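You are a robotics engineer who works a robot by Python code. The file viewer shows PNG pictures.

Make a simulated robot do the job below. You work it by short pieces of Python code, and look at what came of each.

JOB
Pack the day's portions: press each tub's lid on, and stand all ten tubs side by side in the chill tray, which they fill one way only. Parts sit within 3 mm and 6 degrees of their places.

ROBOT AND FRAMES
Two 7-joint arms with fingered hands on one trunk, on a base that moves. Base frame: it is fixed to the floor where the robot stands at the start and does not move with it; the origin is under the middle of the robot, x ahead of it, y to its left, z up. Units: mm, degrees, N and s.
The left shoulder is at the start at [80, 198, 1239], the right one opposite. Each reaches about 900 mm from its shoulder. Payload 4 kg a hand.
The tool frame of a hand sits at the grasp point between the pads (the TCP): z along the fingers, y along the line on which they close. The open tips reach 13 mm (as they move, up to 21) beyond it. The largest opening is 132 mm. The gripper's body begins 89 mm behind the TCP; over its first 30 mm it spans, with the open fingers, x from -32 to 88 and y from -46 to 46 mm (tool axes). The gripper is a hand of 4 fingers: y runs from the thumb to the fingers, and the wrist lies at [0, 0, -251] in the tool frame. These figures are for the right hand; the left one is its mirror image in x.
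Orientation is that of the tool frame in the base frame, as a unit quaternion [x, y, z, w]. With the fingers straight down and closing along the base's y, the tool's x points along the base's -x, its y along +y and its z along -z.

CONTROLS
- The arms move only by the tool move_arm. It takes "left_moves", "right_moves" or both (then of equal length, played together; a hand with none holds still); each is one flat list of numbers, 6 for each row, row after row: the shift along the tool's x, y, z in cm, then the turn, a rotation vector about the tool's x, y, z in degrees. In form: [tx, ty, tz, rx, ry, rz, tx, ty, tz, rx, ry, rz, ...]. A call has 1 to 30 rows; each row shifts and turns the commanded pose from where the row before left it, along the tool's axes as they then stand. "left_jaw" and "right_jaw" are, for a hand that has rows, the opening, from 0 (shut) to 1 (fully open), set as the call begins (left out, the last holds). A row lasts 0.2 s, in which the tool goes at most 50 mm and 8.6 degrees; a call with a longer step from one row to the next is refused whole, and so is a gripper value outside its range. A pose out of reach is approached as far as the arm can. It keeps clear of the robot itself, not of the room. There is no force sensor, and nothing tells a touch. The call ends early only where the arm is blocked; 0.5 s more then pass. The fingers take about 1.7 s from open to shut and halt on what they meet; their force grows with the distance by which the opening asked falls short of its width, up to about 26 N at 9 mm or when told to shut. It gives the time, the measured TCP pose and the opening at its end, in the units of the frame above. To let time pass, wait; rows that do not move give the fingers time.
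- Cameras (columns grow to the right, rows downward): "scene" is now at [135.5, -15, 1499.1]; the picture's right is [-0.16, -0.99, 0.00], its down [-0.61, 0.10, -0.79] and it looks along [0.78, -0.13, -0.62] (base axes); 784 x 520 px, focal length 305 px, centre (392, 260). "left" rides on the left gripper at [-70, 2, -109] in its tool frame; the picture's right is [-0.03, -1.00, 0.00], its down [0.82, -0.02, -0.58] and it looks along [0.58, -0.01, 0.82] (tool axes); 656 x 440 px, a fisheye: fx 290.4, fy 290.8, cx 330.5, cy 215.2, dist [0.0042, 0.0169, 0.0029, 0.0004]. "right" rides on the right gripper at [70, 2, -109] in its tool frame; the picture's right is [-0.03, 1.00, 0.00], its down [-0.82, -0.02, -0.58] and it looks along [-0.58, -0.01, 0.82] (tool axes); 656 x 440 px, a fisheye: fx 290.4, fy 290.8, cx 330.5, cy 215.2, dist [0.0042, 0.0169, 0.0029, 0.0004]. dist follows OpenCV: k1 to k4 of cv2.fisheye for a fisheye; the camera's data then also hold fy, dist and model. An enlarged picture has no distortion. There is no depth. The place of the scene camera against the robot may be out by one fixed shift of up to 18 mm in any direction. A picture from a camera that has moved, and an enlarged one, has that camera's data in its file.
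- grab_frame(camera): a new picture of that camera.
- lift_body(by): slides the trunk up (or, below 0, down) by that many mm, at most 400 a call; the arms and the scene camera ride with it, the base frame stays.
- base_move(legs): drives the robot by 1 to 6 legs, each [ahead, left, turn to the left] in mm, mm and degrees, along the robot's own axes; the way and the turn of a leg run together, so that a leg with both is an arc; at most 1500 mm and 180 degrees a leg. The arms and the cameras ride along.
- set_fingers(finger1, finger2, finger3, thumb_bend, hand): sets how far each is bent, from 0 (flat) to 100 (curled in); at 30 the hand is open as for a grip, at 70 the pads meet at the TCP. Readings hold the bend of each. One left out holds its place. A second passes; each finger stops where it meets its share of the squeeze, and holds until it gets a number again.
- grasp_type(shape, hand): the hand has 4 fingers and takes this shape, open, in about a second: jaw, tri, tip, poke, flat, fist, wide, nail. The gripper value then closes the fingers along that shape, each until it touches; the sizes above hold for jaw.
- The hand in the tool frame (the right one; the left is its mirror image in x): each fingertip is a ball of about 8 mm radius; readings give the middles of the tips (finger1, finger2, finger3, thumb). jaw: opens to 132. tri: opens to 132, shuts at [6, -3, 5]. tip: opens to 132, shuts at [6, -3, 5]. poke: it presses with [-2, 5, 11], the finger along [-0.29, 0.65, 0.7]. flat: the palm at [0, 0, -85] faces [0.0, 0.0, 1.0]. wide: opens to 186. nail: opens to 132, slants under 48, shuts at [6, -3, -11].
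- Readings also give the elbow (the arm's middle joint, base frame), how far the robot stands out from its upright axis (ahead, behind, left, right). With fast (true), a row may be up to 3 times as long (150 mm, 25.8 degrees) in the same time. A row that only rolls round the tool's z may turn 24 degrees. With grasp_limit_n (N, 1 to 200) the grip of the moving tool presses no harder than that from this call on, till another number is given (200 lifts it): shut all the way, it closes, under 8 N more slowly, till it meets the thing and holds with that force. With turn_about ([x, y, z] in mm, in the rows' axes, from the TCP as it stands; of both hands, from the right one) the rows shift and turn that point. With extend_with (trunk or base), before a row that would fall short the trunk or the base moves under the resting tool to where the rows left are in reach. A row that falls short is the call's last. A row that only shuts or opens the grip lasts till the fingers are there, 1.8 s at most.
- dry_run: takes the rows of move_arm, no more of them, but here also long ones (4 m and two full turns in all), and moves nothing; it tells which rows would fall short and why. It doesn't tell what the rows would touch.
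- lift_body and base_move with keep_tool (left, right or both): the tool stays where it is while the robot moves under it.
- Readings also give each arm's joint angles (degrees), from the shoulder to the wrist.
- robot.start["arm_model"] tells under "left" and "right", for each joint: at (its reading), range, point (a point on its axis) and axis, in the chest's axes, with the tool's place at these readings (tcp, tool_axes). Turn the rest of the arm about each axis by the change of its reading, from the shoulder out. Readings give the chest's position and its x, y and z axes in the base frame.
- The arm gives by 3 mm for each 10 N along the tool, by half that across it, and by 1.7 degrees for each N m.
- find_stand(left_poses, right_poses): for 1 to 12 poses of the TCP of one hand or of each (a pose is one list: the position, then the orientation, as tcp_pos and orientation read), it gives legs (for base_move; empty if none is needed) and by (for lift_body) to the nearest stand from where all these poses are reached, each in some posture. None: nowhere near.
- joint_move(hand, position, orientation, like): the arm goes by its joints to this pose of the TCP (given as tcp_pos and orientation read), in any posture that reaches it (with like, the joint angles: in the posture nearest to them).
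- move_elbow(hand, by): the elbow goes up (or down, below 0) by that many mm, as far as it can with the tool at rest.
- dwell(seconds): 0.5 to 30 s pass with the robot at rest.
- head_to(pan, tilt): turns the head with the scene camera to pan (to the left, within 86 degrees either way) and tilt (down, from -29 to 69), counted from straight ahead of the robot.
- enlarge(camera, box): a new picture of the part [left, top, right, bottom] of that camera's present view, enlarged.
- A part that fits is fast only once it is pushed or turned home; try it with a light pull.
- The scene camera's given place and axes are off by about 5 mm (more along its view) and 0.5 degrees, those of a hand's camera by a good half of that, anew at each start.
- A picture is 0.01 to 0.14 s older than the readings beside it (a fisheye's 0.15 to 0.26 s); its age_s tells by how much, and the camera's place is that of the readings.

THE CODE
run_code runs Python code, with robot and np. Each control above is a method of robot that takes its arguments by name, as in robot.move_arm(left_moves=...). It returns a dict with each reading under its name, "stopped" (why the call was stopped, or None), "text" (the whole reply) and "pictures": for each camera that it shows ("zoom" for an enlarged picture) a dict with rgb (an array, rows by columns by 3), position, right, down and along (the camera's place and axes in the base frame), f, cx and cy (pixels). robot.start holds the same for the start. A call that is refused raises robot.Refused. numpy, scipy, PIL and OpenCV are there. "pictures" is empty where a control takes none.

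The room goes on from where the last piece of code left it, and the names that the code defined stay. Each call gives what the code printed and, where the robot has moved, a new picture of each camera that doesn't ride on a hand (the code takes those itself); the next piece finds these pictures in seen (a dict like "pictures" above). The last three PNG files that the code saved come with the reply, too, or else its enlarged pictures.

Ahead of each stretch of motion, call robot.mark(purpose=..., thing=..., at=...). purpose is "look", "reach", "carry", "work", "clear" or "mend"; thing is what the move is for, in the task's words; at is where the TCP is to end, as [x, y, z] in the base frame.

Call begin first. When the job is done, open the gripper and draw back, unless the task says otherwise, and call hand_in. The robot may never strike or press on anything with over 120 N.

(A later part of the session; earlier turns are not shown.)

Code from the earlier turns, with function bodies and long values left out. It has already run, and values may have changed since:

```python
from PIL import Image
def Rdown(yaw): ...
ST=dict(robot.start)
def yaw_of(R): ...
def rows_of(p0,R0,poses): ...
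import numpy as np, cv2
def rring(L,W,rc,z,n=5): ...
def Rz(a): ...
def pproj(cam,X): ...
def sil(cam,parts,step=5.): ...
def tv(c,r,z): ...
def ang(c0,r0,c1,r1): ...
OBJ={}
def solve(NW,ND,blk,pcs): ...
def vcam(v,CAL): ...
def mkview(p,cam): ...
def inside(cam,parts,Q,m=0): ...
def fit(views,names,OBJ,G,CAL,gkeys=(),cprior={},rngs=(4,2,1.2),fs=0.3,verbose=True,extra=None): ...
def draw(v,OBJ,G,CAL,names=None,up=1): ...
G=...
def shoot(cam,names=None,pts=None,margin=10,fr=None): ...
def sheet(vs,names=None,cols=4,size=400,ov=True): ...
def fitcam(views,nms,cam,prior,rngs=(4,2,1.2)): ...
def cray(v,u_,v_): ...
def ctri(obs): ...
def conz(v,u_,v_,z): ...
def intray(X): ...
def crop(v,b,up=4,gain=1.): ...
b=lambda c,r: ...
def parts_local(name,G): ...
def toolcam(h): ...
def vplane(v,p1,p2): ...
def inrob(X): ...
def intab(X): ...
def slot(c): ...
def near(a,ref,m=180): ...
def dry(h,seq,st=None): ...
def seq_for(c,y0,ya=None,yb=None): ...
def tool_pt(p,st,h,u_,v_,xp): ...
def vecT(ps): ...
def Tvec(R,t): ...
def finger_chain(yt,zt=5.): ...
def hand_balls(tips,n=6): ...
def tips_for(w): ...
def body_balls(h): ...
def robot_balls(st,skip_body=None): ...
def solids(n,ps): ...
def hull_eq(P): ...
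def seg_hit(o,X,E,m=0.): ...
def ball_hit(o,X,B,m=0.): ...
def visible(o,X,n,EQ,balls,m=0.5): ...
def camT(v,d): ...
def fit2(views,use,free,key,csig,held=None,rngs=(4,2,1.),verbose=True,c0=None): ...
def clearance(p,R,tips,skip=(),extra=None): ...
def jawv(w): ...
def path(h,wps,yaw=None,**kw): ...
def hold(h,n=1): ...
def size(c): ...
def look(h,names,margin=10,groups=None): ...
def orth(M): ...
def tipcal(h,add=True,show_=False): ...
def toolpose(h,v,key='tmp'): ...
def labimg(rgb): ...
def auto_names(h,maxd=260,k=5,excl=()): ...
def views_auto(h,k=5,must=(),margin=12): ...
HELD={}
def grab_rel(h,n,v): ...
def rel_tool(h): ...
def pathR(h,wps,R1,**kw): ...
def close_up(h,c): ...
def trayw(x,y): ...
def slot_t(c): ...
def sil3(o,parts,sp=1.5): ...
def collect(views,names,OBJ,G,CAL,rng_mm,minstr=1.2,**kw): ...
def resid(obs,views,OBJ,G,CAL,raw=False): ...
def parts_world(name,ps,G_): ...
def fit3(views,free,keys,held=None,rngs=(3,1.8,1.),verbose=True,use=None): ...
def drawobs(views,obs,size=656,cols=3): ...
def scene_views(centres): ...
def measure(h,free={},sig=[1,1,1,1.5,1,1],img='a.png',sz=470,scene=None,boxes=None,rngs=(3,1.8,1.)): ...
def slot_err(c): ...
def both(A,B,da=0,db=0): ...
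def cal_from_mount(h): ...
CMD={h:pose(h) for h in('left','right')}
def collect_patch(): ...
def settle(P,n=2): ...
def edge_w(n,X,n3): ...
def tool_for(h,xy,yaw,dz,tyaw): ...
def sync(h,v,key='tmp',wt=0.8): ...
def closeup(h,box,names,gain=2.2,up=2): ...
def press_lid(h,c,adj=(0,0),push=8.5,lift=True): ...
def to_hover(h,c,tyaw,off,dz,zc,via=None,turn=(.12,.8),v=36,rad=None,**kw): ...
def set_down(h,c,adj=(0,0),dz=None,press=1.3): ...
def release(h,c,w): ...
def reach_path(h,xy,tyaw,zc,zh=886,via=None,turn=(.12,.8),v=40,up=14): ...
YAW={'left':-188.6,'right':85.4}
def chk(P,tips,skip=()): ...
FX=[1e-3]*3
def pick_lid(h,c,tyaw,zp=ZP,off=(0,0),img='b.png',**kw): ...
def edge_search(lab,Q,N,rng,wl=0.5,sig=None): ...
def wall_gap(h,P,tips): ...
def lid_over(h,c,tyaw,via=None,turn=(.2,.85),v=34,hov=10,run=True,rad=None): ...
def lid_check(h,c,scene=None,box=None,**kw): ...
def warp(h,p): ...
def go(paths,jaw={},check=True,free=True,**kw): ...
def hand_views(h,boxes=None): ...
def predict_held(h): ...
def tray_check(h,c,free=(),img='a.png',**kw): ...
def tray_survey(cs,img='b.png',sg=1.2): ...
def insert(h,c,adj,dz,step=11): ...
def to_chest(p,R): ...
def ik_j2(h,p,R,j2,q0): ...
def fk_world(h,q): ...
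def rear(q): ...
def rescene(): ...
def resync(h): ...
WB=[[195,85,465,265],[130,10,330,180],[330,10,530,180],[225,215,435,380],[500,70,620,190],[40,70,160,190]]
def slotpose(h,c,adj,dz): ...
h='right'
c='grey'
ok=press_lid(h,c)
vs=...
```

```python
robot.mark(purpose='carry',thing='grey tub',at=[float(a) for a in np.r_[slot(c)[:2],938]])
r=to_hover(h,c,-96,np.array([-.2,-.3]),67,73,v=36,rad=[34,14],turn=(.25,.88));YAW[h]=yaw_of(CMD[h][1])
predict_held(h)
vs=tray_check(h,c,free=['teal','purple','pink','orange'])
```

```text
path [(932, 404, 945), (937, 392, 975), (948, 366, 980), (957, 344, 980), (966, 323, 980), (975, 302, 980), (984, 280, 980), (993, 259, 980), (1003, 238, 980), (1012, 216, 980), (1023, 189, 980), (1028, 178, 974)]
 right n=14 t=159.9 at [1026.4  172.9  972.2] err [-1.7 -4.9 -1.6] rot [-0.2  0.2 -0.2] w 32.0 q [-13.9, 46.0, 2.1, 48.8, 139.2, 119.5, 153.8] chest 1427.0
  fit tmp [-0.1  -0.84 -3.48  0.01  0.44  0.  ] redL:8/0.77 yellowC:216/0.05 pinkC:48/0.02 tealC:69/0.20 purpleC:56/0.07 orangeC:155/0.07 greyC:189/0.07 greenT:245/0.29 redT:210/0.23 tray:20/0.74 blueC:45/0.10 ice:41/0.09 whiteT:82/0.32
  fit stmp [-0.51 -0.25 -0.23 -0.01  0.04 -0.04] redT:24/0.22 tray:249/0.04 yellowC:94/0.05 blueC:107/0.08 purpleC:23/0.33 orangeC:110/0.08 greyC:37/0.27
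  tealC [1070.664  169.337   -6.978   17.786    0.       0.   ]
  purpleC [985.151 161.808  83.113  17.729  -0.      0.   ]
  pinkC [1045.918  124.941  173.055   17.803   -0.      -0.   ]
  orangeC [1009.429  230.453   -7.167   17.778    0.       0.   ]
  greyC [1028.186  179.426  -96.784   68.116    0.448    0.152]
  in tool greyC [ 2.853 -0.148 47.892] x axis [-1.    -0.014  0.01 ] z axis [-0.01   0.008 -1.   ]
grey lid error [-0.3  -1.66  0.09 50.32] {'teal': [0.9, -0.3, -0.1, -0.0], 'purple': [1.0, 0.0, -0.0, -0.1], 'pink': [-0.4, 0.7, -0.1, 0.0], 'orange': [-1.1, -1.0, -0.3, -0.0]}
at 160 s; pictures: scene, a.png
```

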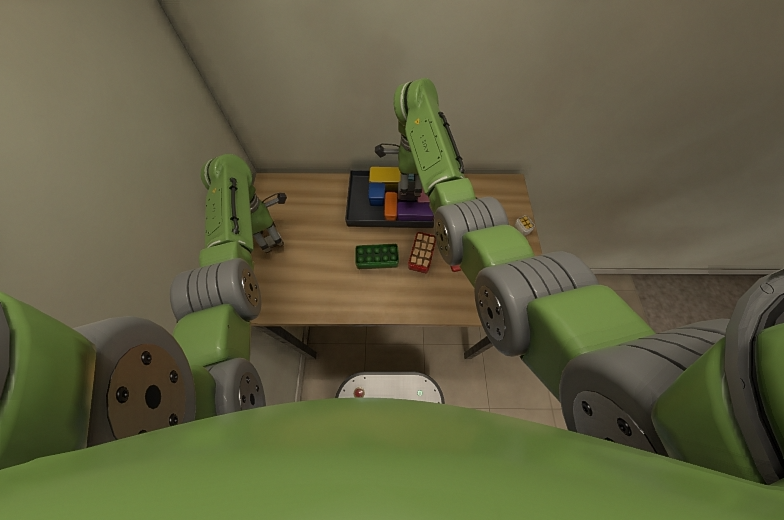

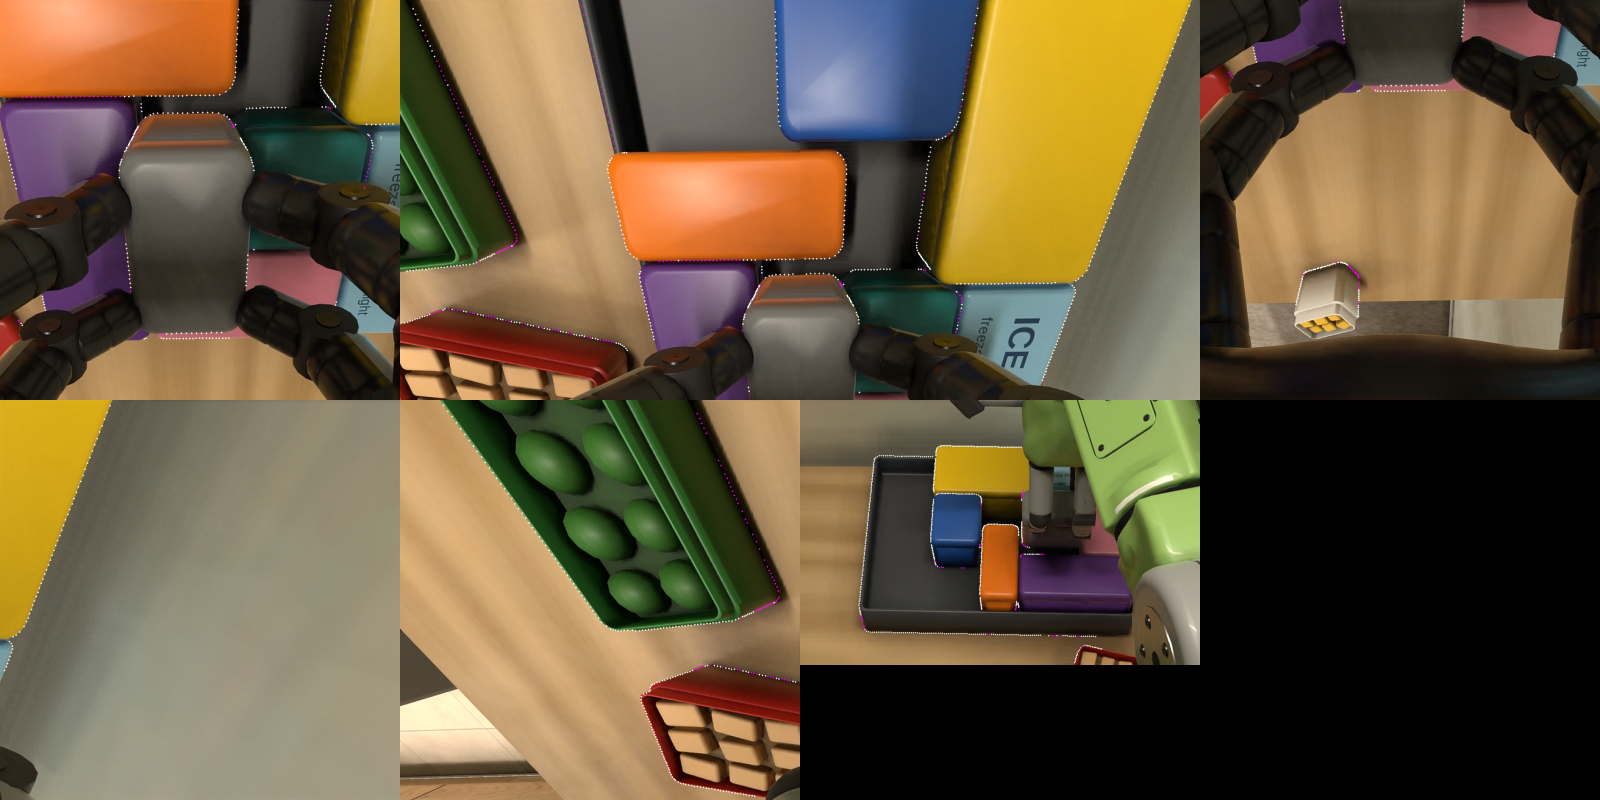

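```python
OBJ['tealC'][:3]=np.r_[trayw(*(slot_t('teal')+[-1.1,-.7])),-6.88]
sync(h,vs[0])
r=insert(h,c,np.array([-.1,-.3]),31.7);print(r[h+'_fingertips'])
predict_held(h)
vs=tray_check(h,c,free=['purple','pink','orange'])
```

```text
tool [1027.848  176.701  975.092] yaw -96.01 tilt [-0.153  0.092] | minus cmd [-0.247 -1.075  1.307] 0.14 | minus read [1.448 3.801 2.892]
 right n=8 t=161.6 at [1028.5  175.6  935.3] err [ 0.3 -2.4 -3.4] rot [-0.2  0.2 -0.2] w 32.0 q [-14.1, 49.2, -2.8, 43.2, 144.9, 108.9, 159.7] chest 1427.0
[[18.2, 22.6, 4.5], [-18.0, 22.1, 3.7], [-18.1, -21.8, 3.8], [19.1, -22.2, 4.6]]
  fit tmp [ 0.44 -0.96 -1.97 -0.08  0.21 -0.06] yellowC:188/0.09 pinkC:63/0.02 tealC:42/0.40 orangeC:118/0.21 greyC:112/0.06 greenT:135/0.04 redT:152/0.23 tray:16/0.61 blueC:39/0.04 purpleC:40/0.04 ice:42/0.03 whiteT:22/0.35
  fit stmp [-0.13 -0.04 -0.37  0.    0.02 -0.03] redT:22/0.13 tray:251/0.05 yellowC:45/0.09 blueC:109/0.09 purpleC:5/0.14 orangeC:93/0.06 greyC:8/0.32
  purpleC [985.352 162.084  83.026  17.705  -0.      0.   ]
  pinkC [1045.901  125.075  172.994   17.8     -0.      -0.   ]
  orangeC [1009.507  230.443   -7.22    17.741    0.       0.   ]
  greyC [1028.824  181.442  -96.828   30.55     0.452    0.367]
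  in tool greyC [ 2.893 -0.086 47.789] x axis [-1.    -0.013  0.01 ] z axis [-0.01   0.008 -1.   ]
grey lid error [ 0.23  0.43  0.05 12.75] {'purple': [1.2, 0.3, -0.1, -0.1], 'pink': [-0.4, 0.9, -0.1, 0.0], 'orange': [-1.1, -1.0, -0.3, -0.1]}
at 162 s; pictures: scene, a.png
```

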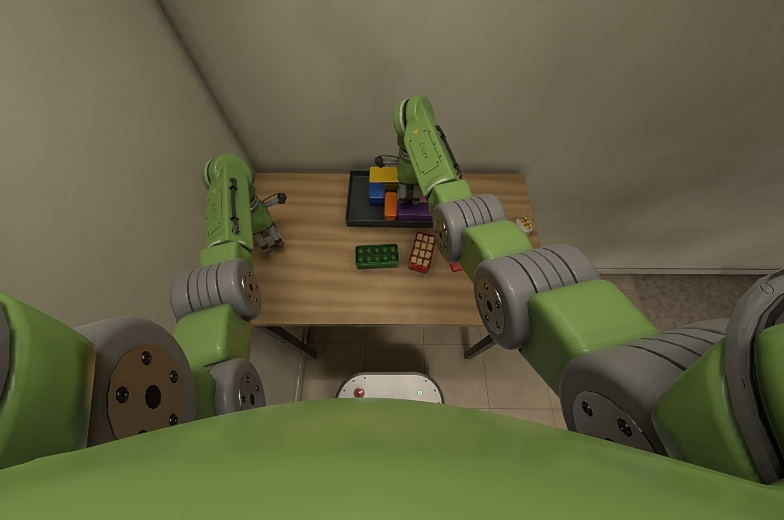

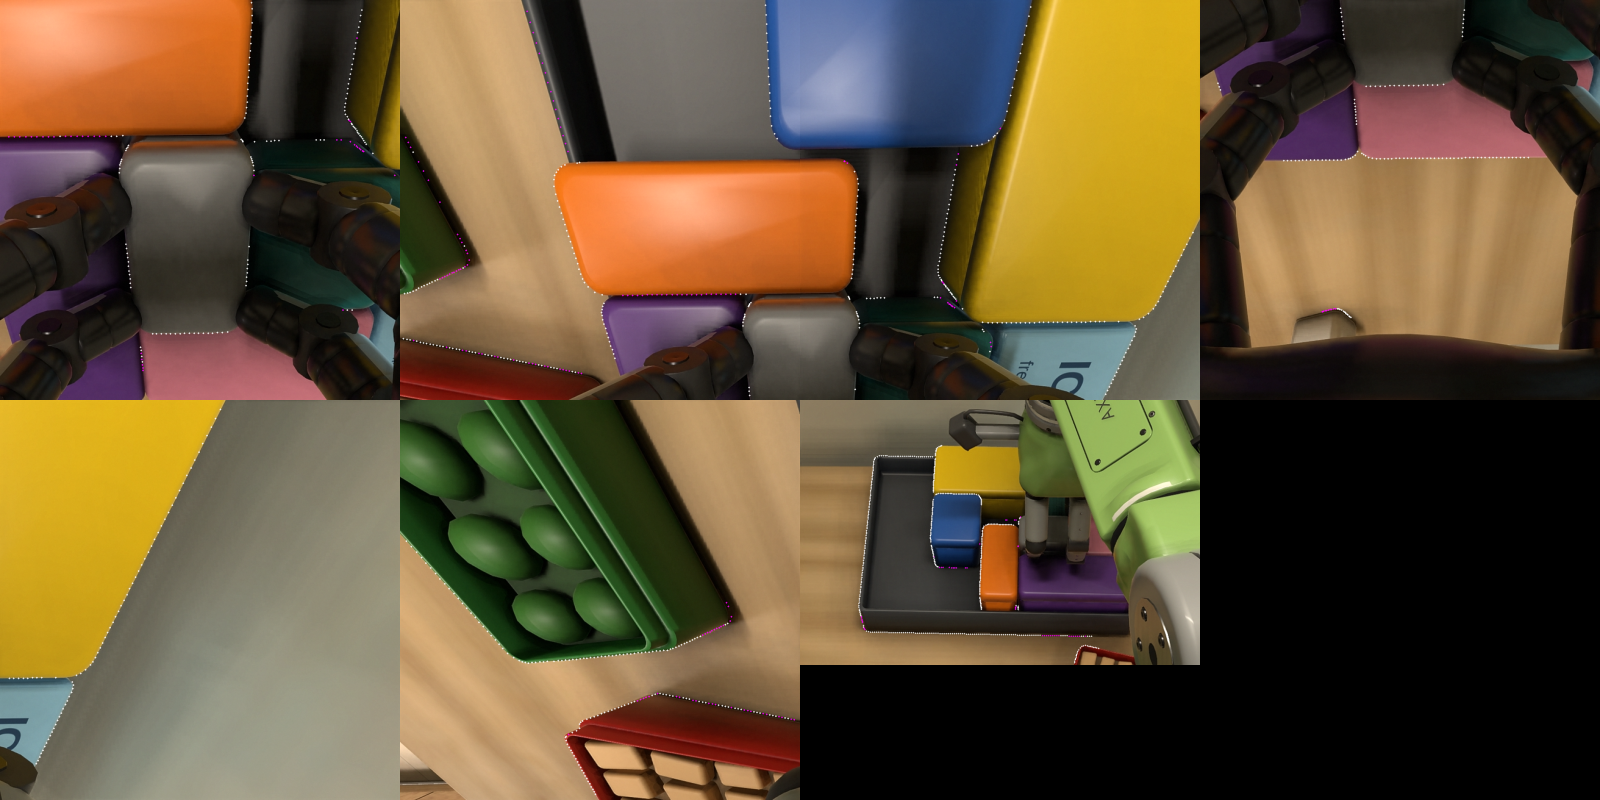

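```python
sync(h,vs[0])
p,R=CMD[h]
robot.mark(purpose='clear',thing='grey tub',at=[float(p[0]),float(p[1]),float(p[2]+20)])
r=go({h:[(p+[0,0,1.2],R)]*5+[(p+[0,0,6],R),(p+[0,0,14],R)]},{h:jawv(42)})
o=OBJ[c+'C'];OBJ[c+'C']=np.r_[o[:3],G['tF'],0,0];HELD.pop(h)
tray_survey(['grey','orange','blue','purple'])
L=OBJ['greenL'];ty=near(L[2]+90,-94,180)
P=reach_path(h,L[:2],ty,(958,915),zh=889,via=[[850,50,930]],up=0,turn=(.1,.8))
print([tuple(np.round(a).astype(int).tolist())+(round(yaw_of(b)),) for a,b in P],len(P));chk(P,tips_for(132))
chk([(np.r_[L[:2],874],Rdown(ty))],tips_for(132),['greenL'])
T=OBJ['greenT'];chk([(np.r_[T[:2],903],Rdown(-2.4))],tips_for(119),['greenT'])
Q=[(np.r_[L[:2],874],Rdown(ty)),(np.r_[790,60,936],Rdown(-80)),(np.r_[T[:2],936],Rdown(-2.4)),(np.r_[T[:2],897],Rdown(-2.4)),(np.r_[T[:2],979],Rdown(-2.4)),(np.r_[1010,326,979],Rdown(83))]
print(robot.dry_run(right_moves=rows_of(*CMD[h],P+Q))['text'])
```

```text
tool [1028.603  178.68   937.425] yaw -96.06 tilt [-0.152  0.136] | minus cmd [ 0.356  0.678 -1.248] 0.04 | minus read [0.103 3.08  2.125]
 right n=7 t=163.4 at [1028.2  175.2  949.3] err [-0.4 -3.5 -2.1] rot [-0.  -0.1 -0.3] w 44.4 q [-14.1, 47.9, -0.9, 45.4, 142.9, 112.8, 157.6] chest 1427.0
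  fit stmp [ 0.07  0.04 -0.26  0.    0.   -0.02] redT:22/0.09 tray:249/0.05 yellowC:50/0.07 blueC:112/0.08 purpleC:20/0.08 orangeC:102/0.06
{'grey': [-0.0, 0.7, 0.0, 0.0], 'orange': [-1.2, -0.8, 0.1, -0.1], 'blue': [-1.2, -0.4, -0.3, -0.0], 'purple': [0.6, 0.1, 0.1, -0.1]}
[(1014, 168, 956, -96), (984, 146, 951, -96), (954, 125, 946, -96), (924, 103, 942, -95), (893, 81, 937, -95), (863, 60, 932, -95), (832, 39, 928, -95), (801, 19, 923, -94), (770, -1, 919, -94), (742, -18, 905, -94), (740, -20, 889, -94)] 11
  near: [(3, [('pinkC', 8.0), ('purpleC', 6.5)])]
  near: []
  near: []
every row is in reach
right fingertips at the last pose, as now bent (base frame): [[978.0, 309.0, 973.0], [983.0, 345.0, 973.0], [1043.0, 337.0, 973.0], [1037.0, 300.0, 973.0]]
at 163 s; pictures: scene, b.png
```

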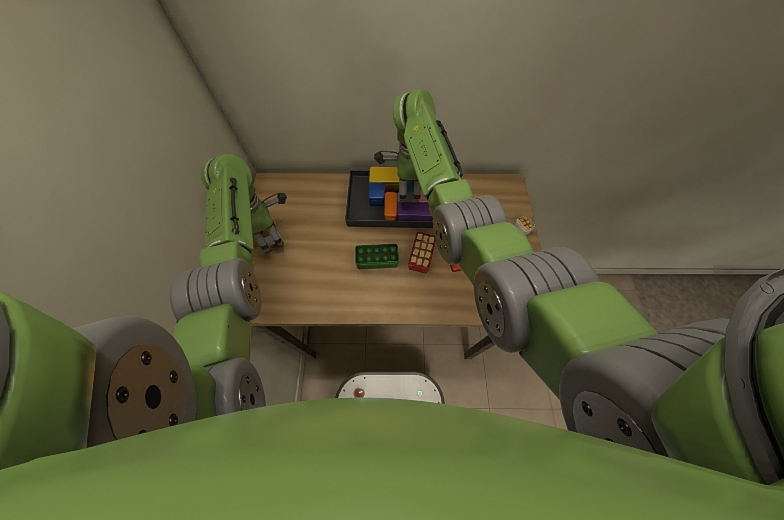

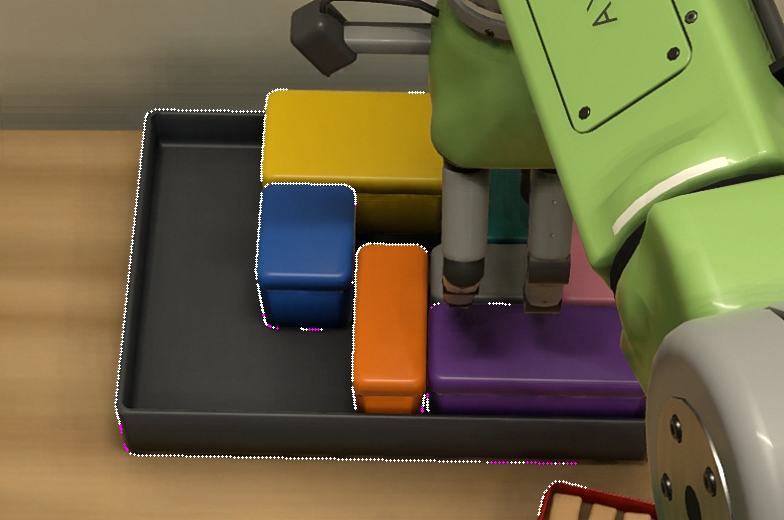

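```python
c='green'
P=reach_path(h,L[:2],ty,(960,917),zh=889,via=[[890,80,946]],up=0,turn=(.1,.8))
chk(P,tips_for(132))
robot.mark(purpose='reach',thing='green lid',at=[float(L[0]),float(L[1]),874.])
r=go({h:settle(P)},{h:1.});YAW[h]=ty;print(r[h+'_fingertips'])
vs,obs=measure(h,free={c+'L':[1.5,1.5,.5]+FX},scene=[OBJ[c+'L']],rngs=(4,2,1.1),sz=400,boxes=WB);sync(h,vs[0])
tray_survey(['grey','orange','blue','purple','teal','pink','yellow'])
```

```text
near: []
 right n=13 t=166.9 at [739.9 -21.8 887.1] err [-0.3 -2.  -1.9] rot [ 0.2 -0.3 -0.5] w 131.3 q [16.2, -14.9, 17.8, 101.4, 132.5, 131.3, 114.9] chest 1427.9
[[18.2, 73.7, 6.1], [-18.4, 74.2, 6.5], [-18.2, -74.6, 6.2], [17.5, -74.1, 6.0]]
  fit tmp [ 0.59  0.44  0.64  0.04  0.1  -0.1 ] greenL:478/0.02 redL:130/0.01
  fit stmp [-0.1   0.05 -0.1   0.    0.    0.05] redL:83/0.05 greenL:46/0.30 redT:29/0.02
  greenL [740.343 -19.707  -4.067   0.     -0.     -0.   ]
  tool [739.474 -19.799 888.145] yaw -94.36 tilt [ 0.264 -0.232] | minus cmd [-0.691 -0.032 -0.855] -0.24 | minus read [-0.426  2.001  1.045]
  fit stmp [-0.04  0.86  0.14  0.06  0.01 -0.01] redL:16/0.23 redT:52/0.04 tray:367/0.08 ice:106/0.11 yellowC:136/0.10 blueC:130/0.07 pinkC:87/0.03 tealC:43/0.09 purpleC:118/0.03 orangeC:113/0.07 greyC:45/0.05
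{'grey': [-0.2, -1.0, 0.5, -0.0], 'orange': [-1.4, -0.7, 0.1, -0.1], 'blue': [-1.3, -0.3, -0.2, -0.1], 'purple': [0.5, -0.5, -0.0, -0.1], 'teal': [-0.4, -0.7, -0.1, -0.0], 'pink': [-0.2, -0.9, 0.3, 0.0], 'yellow': [-1.1, 0.3, -0.2, 0.0]}
at 167 s; pictures: scene, a.png, b.png
```

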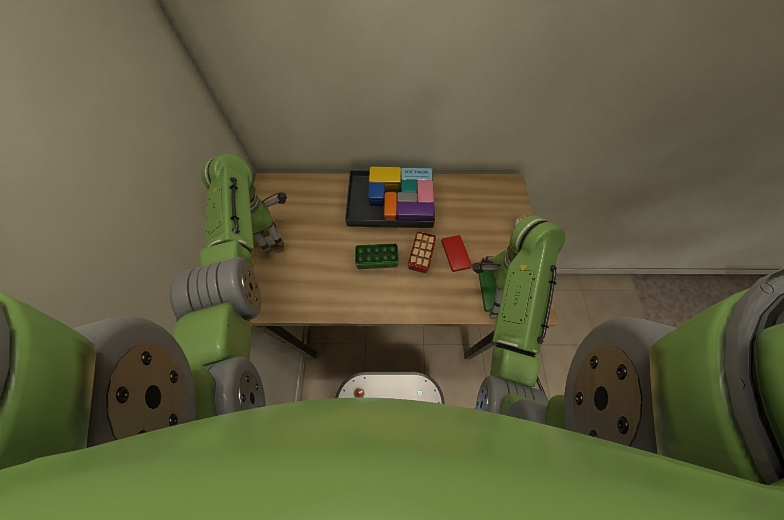

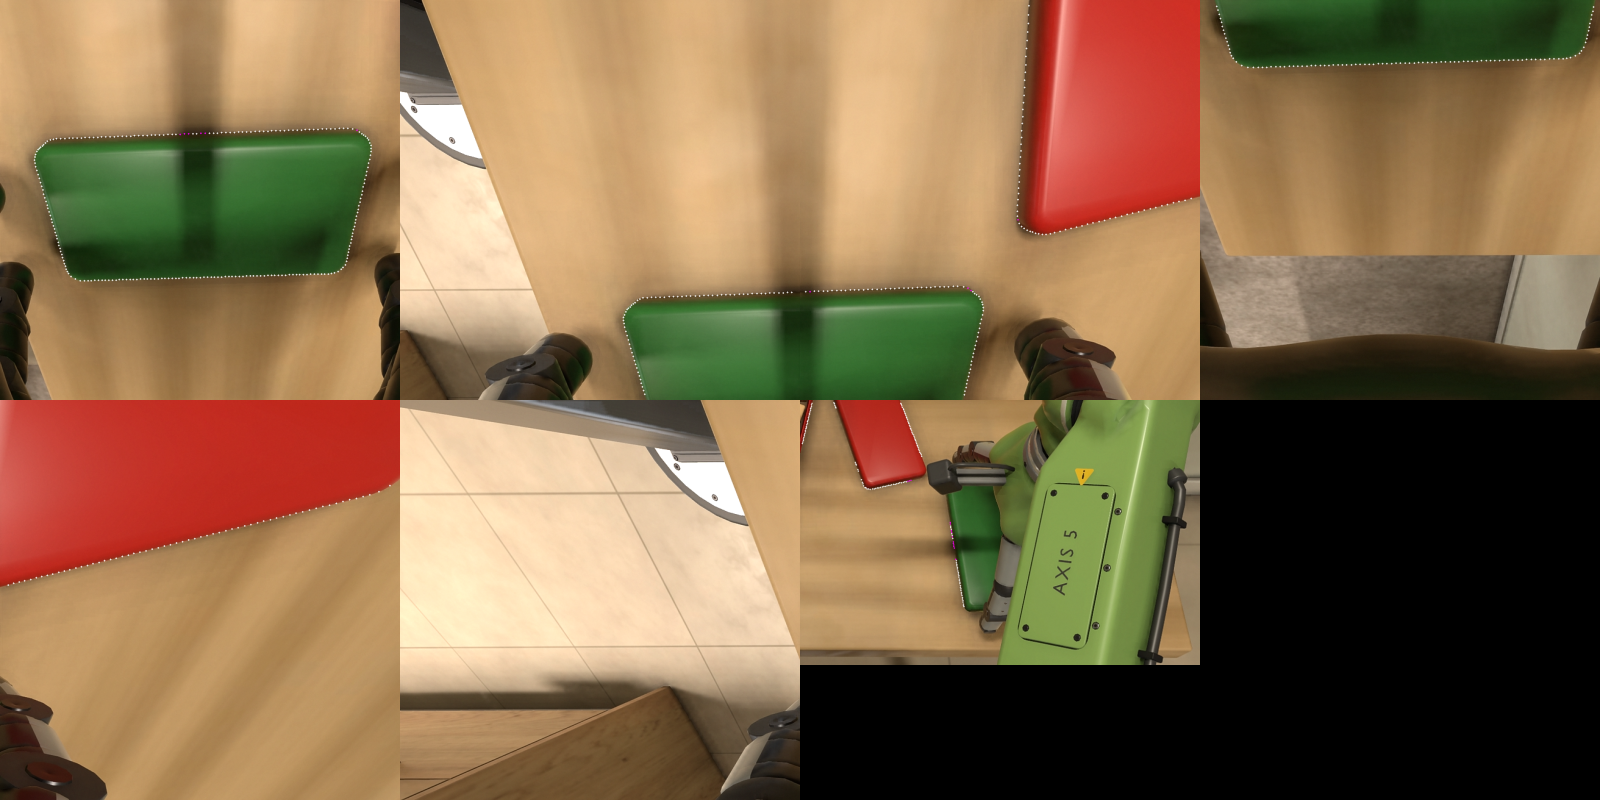

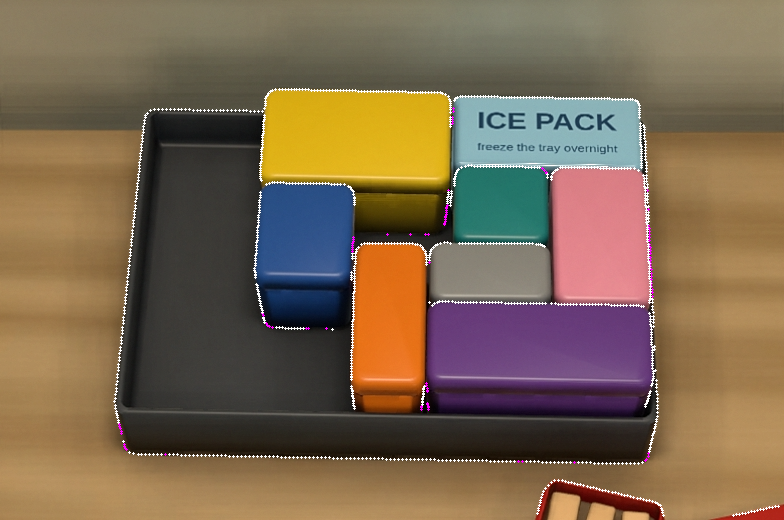

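```python
vs=pick_lid(h,c,-94,zp=873.8,boxes=WB)
```

```text
right n=3 t=168.0 at [739.9 -21.1 872.3] err [-0.4 -1.4 -1.5] rot [-0.2 -0.1 -0.1] w 131.3 q [15.8, -14.1, 15.8, 100.2, 134.7, 127.2, 117.4] chest 1427.9
 right n=2 t=168.9 at [739.  -21.9 871.7] err [-1.3 -2.2 -2.1] rot [-0.2 -0.1 -0.1] w 115.9 q [15.7, -14.0, 15.8, 100.1, 134.7, 127.1, 117.5] chest 1427.9
   [[18.3, 67.1, 4.5], [-18.1, 65.5, 5.3], [-17.7, -65.9, 4.7], [17.7, -65.9, 5.6]]
  fit tmp [ 0.34  1.14  0.26 -0.    0.09 -0.1 ] greenL:385/0.05 redL:116/0.02
  greenL [740.585 -19.557  -4.044   0.002  -0.055   0.005]
  in tool greenL [ 0.06   0.091 14.507] x axis [-0.002  1.    -0.   ] z axis [-0.002 -0.    -1.   ]
   tool-cmd [ 0.153  0.144 -0.213]
at 169 s; pictures: scene, b.png
```

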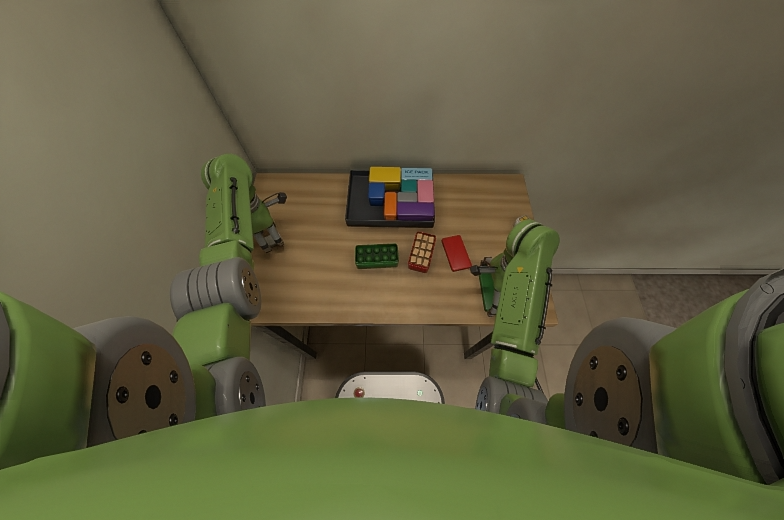

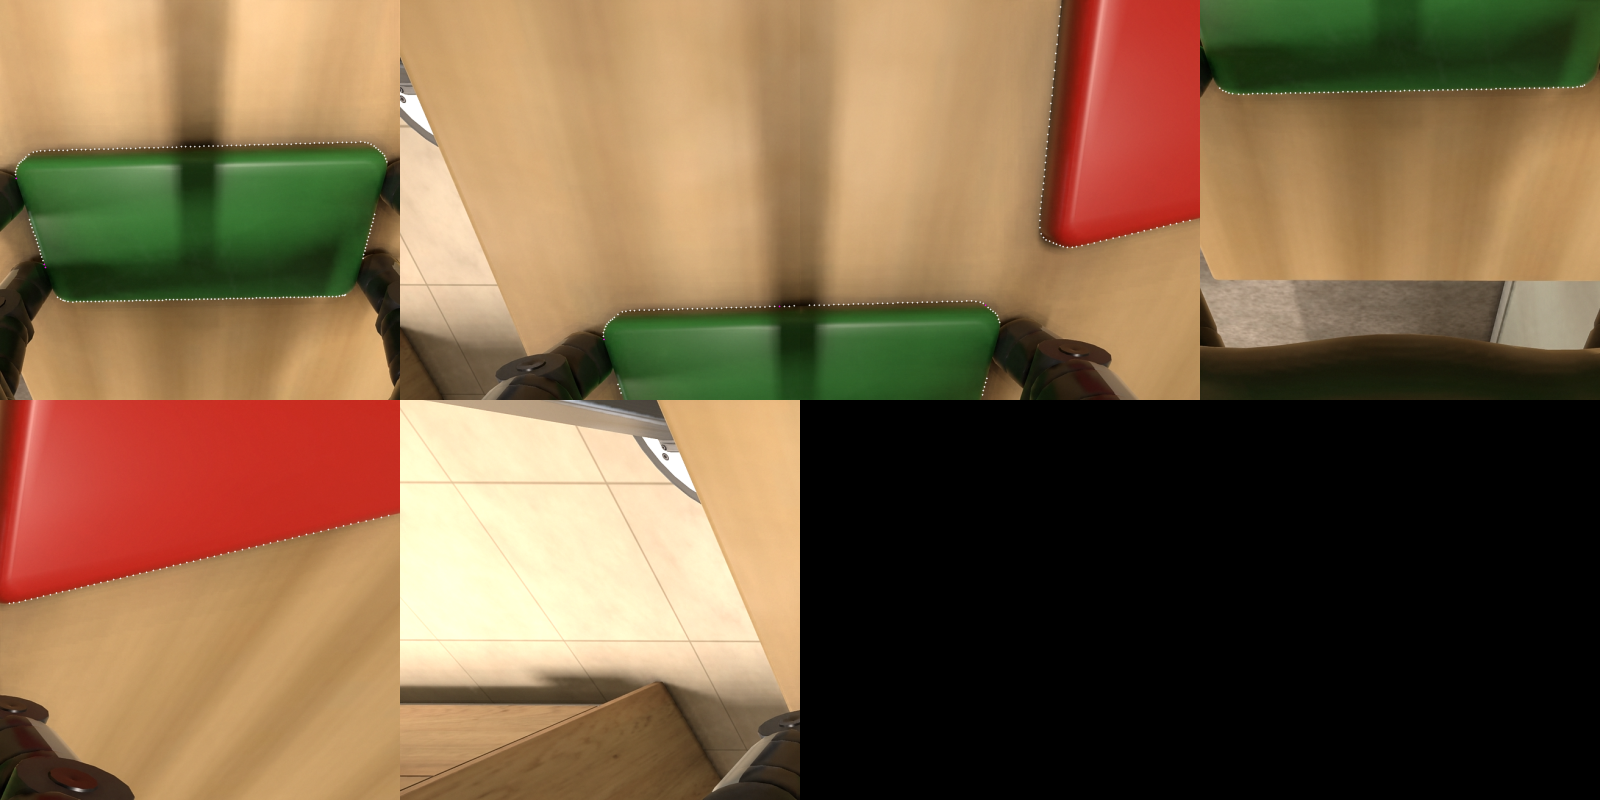

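```python
sync(h,vs[0])
lid_over(h,c,-2.4,v=36,rad=[30,9],turn=(.15,.85))
predict_held(h)
lid_check(h,c,scene=[OBJ[c+'T']],box=[180,80,480,280],boxes=WB)
```

```text
tool [740.496 -19.562 873.587] yaw -93.92 tilt [-0.235 -0.053] | minus cmd [ 0.153  0.144 -0.213] 0.14 | minus read [1.496 2.338 1.887]
  near: []
  walls (np.float64(332.6), np.float64(281.2)) 16
 right n=18 t=173.7 at [862.8 279.7 924.8] err [-0.3 -3.4 -0.9] rot [ 0.1  0.3 -0.3] w 112.7 q [-30.3, 9.6, 21.6, 73.3, 132.0, 132.0, 69.0] chest 1426.8
   [[18.0, 63.3, 6.3], [-17.4, 63.9, 6.0], [-18.0, -64.0, 5.6], [18.1, -64.7, 5.6]]
  fit tmp [ 1.21 -0.69 -1.8  -0.   -0.01 -0.22] greenL:350/0.09 greenT:244/0.24 redT:181/0.22 tray:204/0.05 orangeC:105/0.29 blueC:56/0.18 whiteL:15/0.14 redL:132/0.03
  fit stmp [ 0.25 -0.06 -0.13  0.01  0.   -0.11] greenL:19/0.39 greenT:61/0.36 tray:49/0.06 purpleC:14/0.02
  greenT [863.373 283.281  87.591  -0.      0.      0.   ]
  greenL [862.375 283.241  87.286  53.181   0.094   0.246]
  in tool greenL [-0.142  0.147 14.311] x axis [-0.005  1.    -0.   ] z axis [ 0.002 -0.    -1.   ]
  tool [862.311 283.082 926.57 ] yaw -2.44 tilt [0.113 0.34 ] | minus cmd [-0.829 -0.023  0.885] -0.13 | minus read [-0.489  3.382  1.77 ]
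lid-tub [-0.998 -0.04 ] -0.3050843125727596
at 174 s; pictures: scene, a.png, b.png
```

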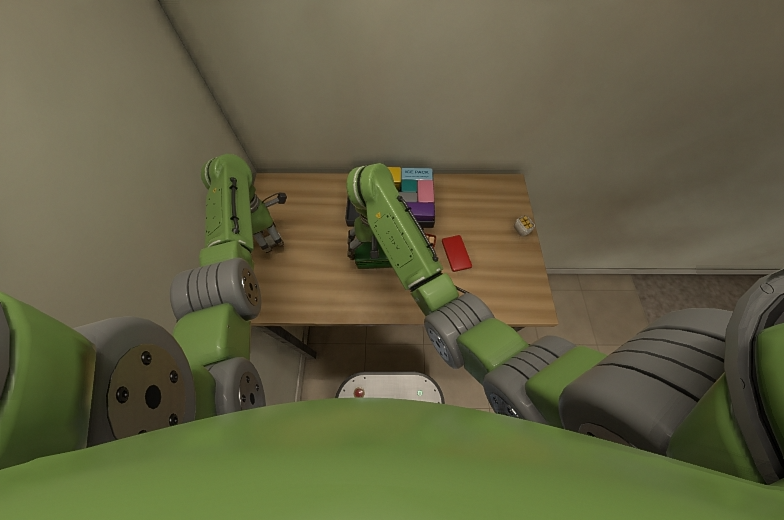

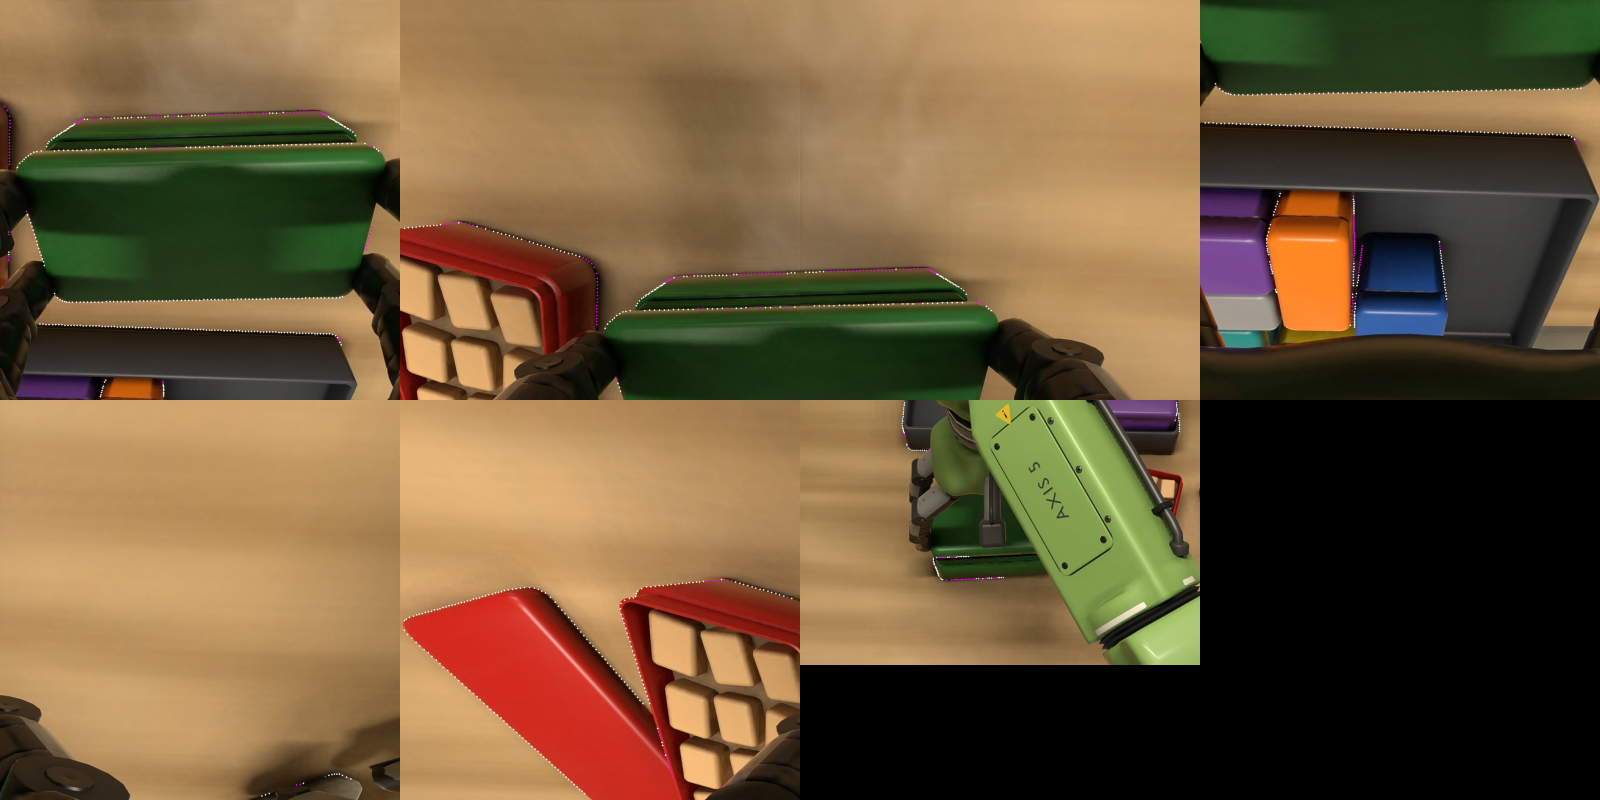

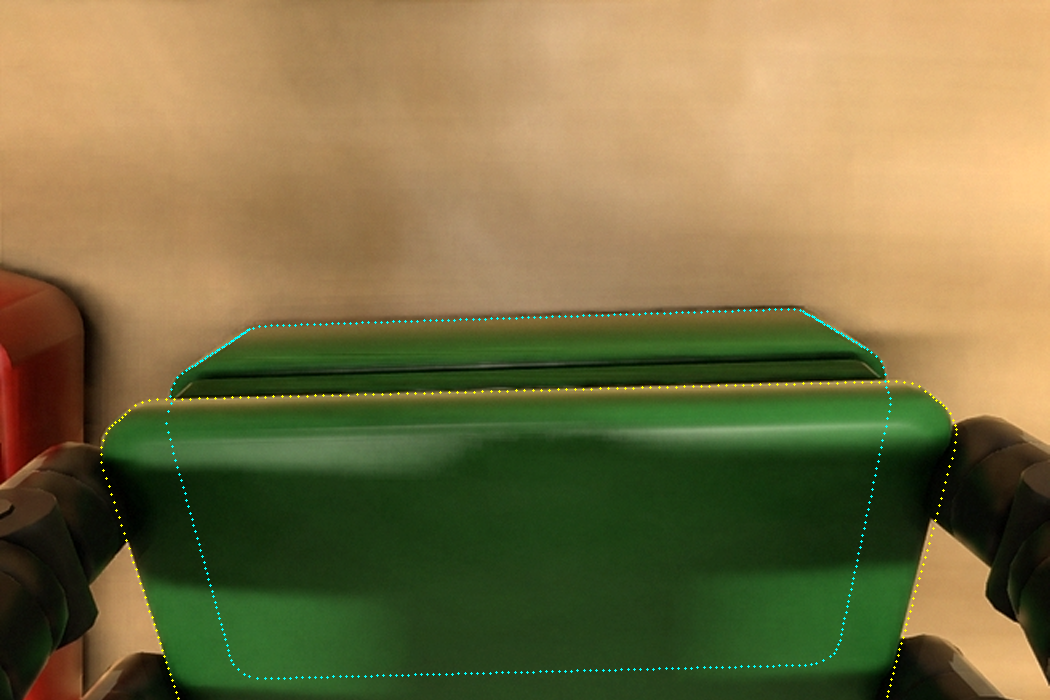

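```python
ok=press_lid(h,c)
if ok:
    close_up(h,c)
    vs,obs=measure(h,rngs=(4,2,1.1),sz=400,scene=[OBJ[c+'C']],boxes=WB);sync(h,vs[0])
    Image.fromarray(closeup(h,[180,80,480,280],[c+'C'],gain=1.8,up=1.6)[:700]).save('b.png')
```

```text
right n=5 t=175.0 at [864.  282.6 905.9] err [ 0.8 -0.5 -0.4] rot [-0.  -0.1 -0. ] w 112.7 q [-30.5, 10.5, 18.8, 72.3, 135.0, 126.7, 72.1] chest 1425.2
  short of seat by 1.4 [[18.0, 63.3, 6.3], [-17.4, 63.9, 6.0], [-18.0, -64.0, 5.6], [18.1, -64.7, 5.6]]
 right n=3 t=176.0 at [865.9 281.2 906. ] err [ 2.7 -1.9  7.2] rot [ 0.1 -0.3 -0. ] w 112.6 q [-30.5, 11.2, 18.2, 71.7, 135.6, 125.7, 72.7] chest 1426.4
  pressed, gave by 9.0 [[18.0, 63.3, 6.3], [-17.4, 63.9, 6.0], [-18.0, -64.0, 5.6], [18.1, -64.7, 5.6]]
 right n=5 t=177.2 at [864.3 282.3 924.4] err [ 1.1 -0.8 -1.9] rot [ 0.1 -0.2  0.1] w 112.6 q [-30.5, 9.6, 21.4, 73.4, 132.2, 131.2, 69.1] chest 1426.2
[[18.0, 63.3, 6.3], [-17.4, 63.9, 6.0], [-18.0, -64.0, 5.6], [18.1, -64.7, 5.6]]
  fit tmp [-0.2  -1.09 -3.41  0.06  0.05 -0.09] redT:188/0.24 tray:212/0.04 orangeC:103/0.37 greenC:441/0.05 blueC:50/0.29 whiteL:20/0.05 redL:127/0.03
  fit stmp [ 0.24  0.12 -0.21 -0.    0.   -0.09] tray:54/0.06 purpleC:20/0.05 greenC:55/0.56
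  greenC [864.514 283.357  87.828  18.312   0.127  -0.223]
  in tool greenC [-0.663 -0.137 48.761] x axis [-0.004  1.    -0.002] z axis [ 0.002 -0.002 -1.   ]
  tool [863.783 283.503 926.151] yaw -1.97 tilt [ 0.092 -0.202] | minus cmd [ 0.549  0.362 -0.138] 0.17 | minus read [-0.517  1.203  1.751]
at 177 s; pictures: scene, a.png, b.png
```

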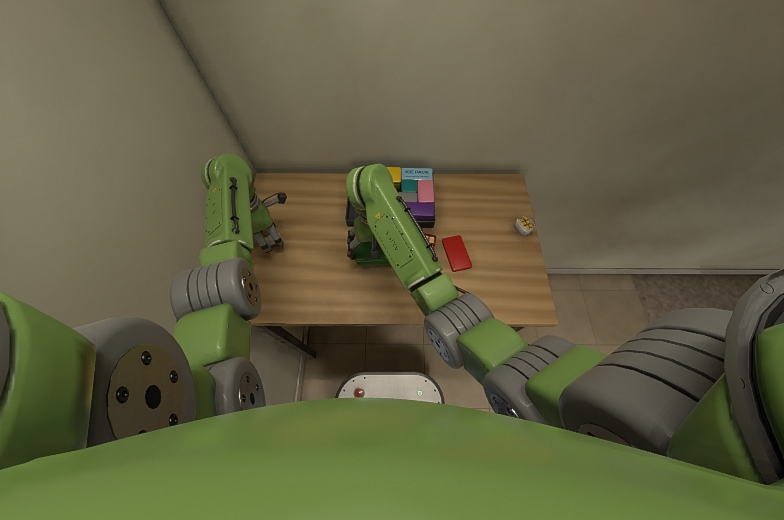

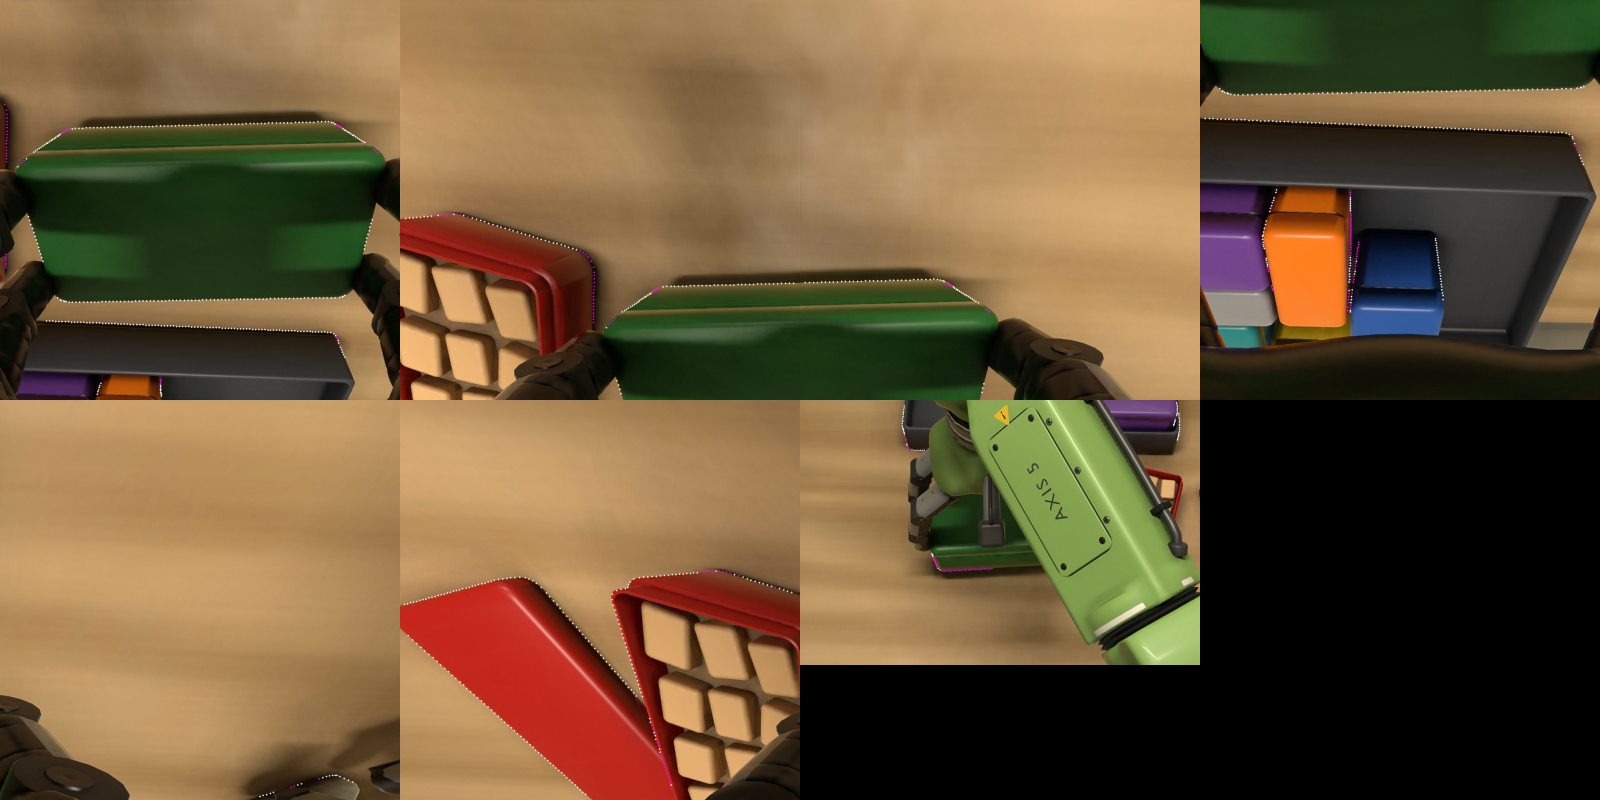

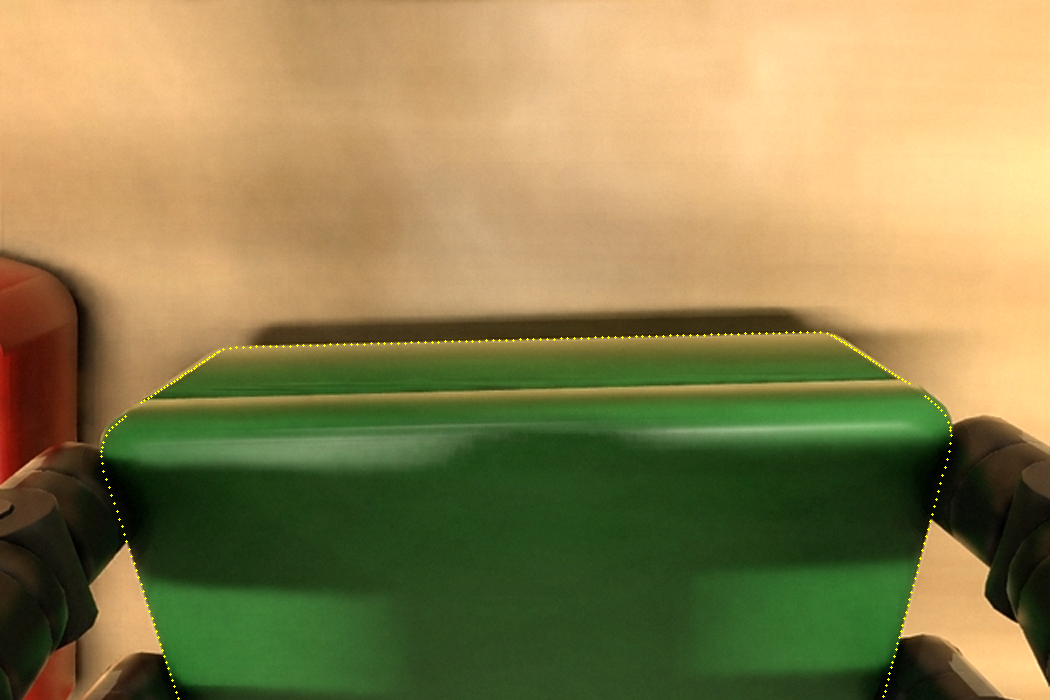

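```python
h='left';c='white'
vs,obs=measure(h,free={c+'L':[1.5,1.5,.5]+FX},scene=[OBJ[c+'L']],rngs=(4,2,1.1),sz=400);sync(h,vs[0])
print({k:v for k,v in ST.items() if 'stand' in k or 'robot' in k})
```

```text
fit tmp [ 0.94 -1.47  0.21  0.21  0.12  0.03] whiteL:221/0.05
  fit stmp [ 0.13  0.29  0.06 -0.08  0.04 -0.03] whiteL:6/0.12
  whiteL [954.898 582.866 114.134   0.     -0.      0.   ]
  tool [953.241 583.565 886.942] yaw -65.66 tilt [0.126 0.018] | minus cmd [-1.199  1.585 -2.058] 0.22 | minus read [-0.259  4.265 -1.058]
{'robot x, y, heading': [391.0, 298.8, -5.8], 'stands out': [602.0, 275.0, 395.0, 289.0]}
at 177 s; pictures: a.png
```

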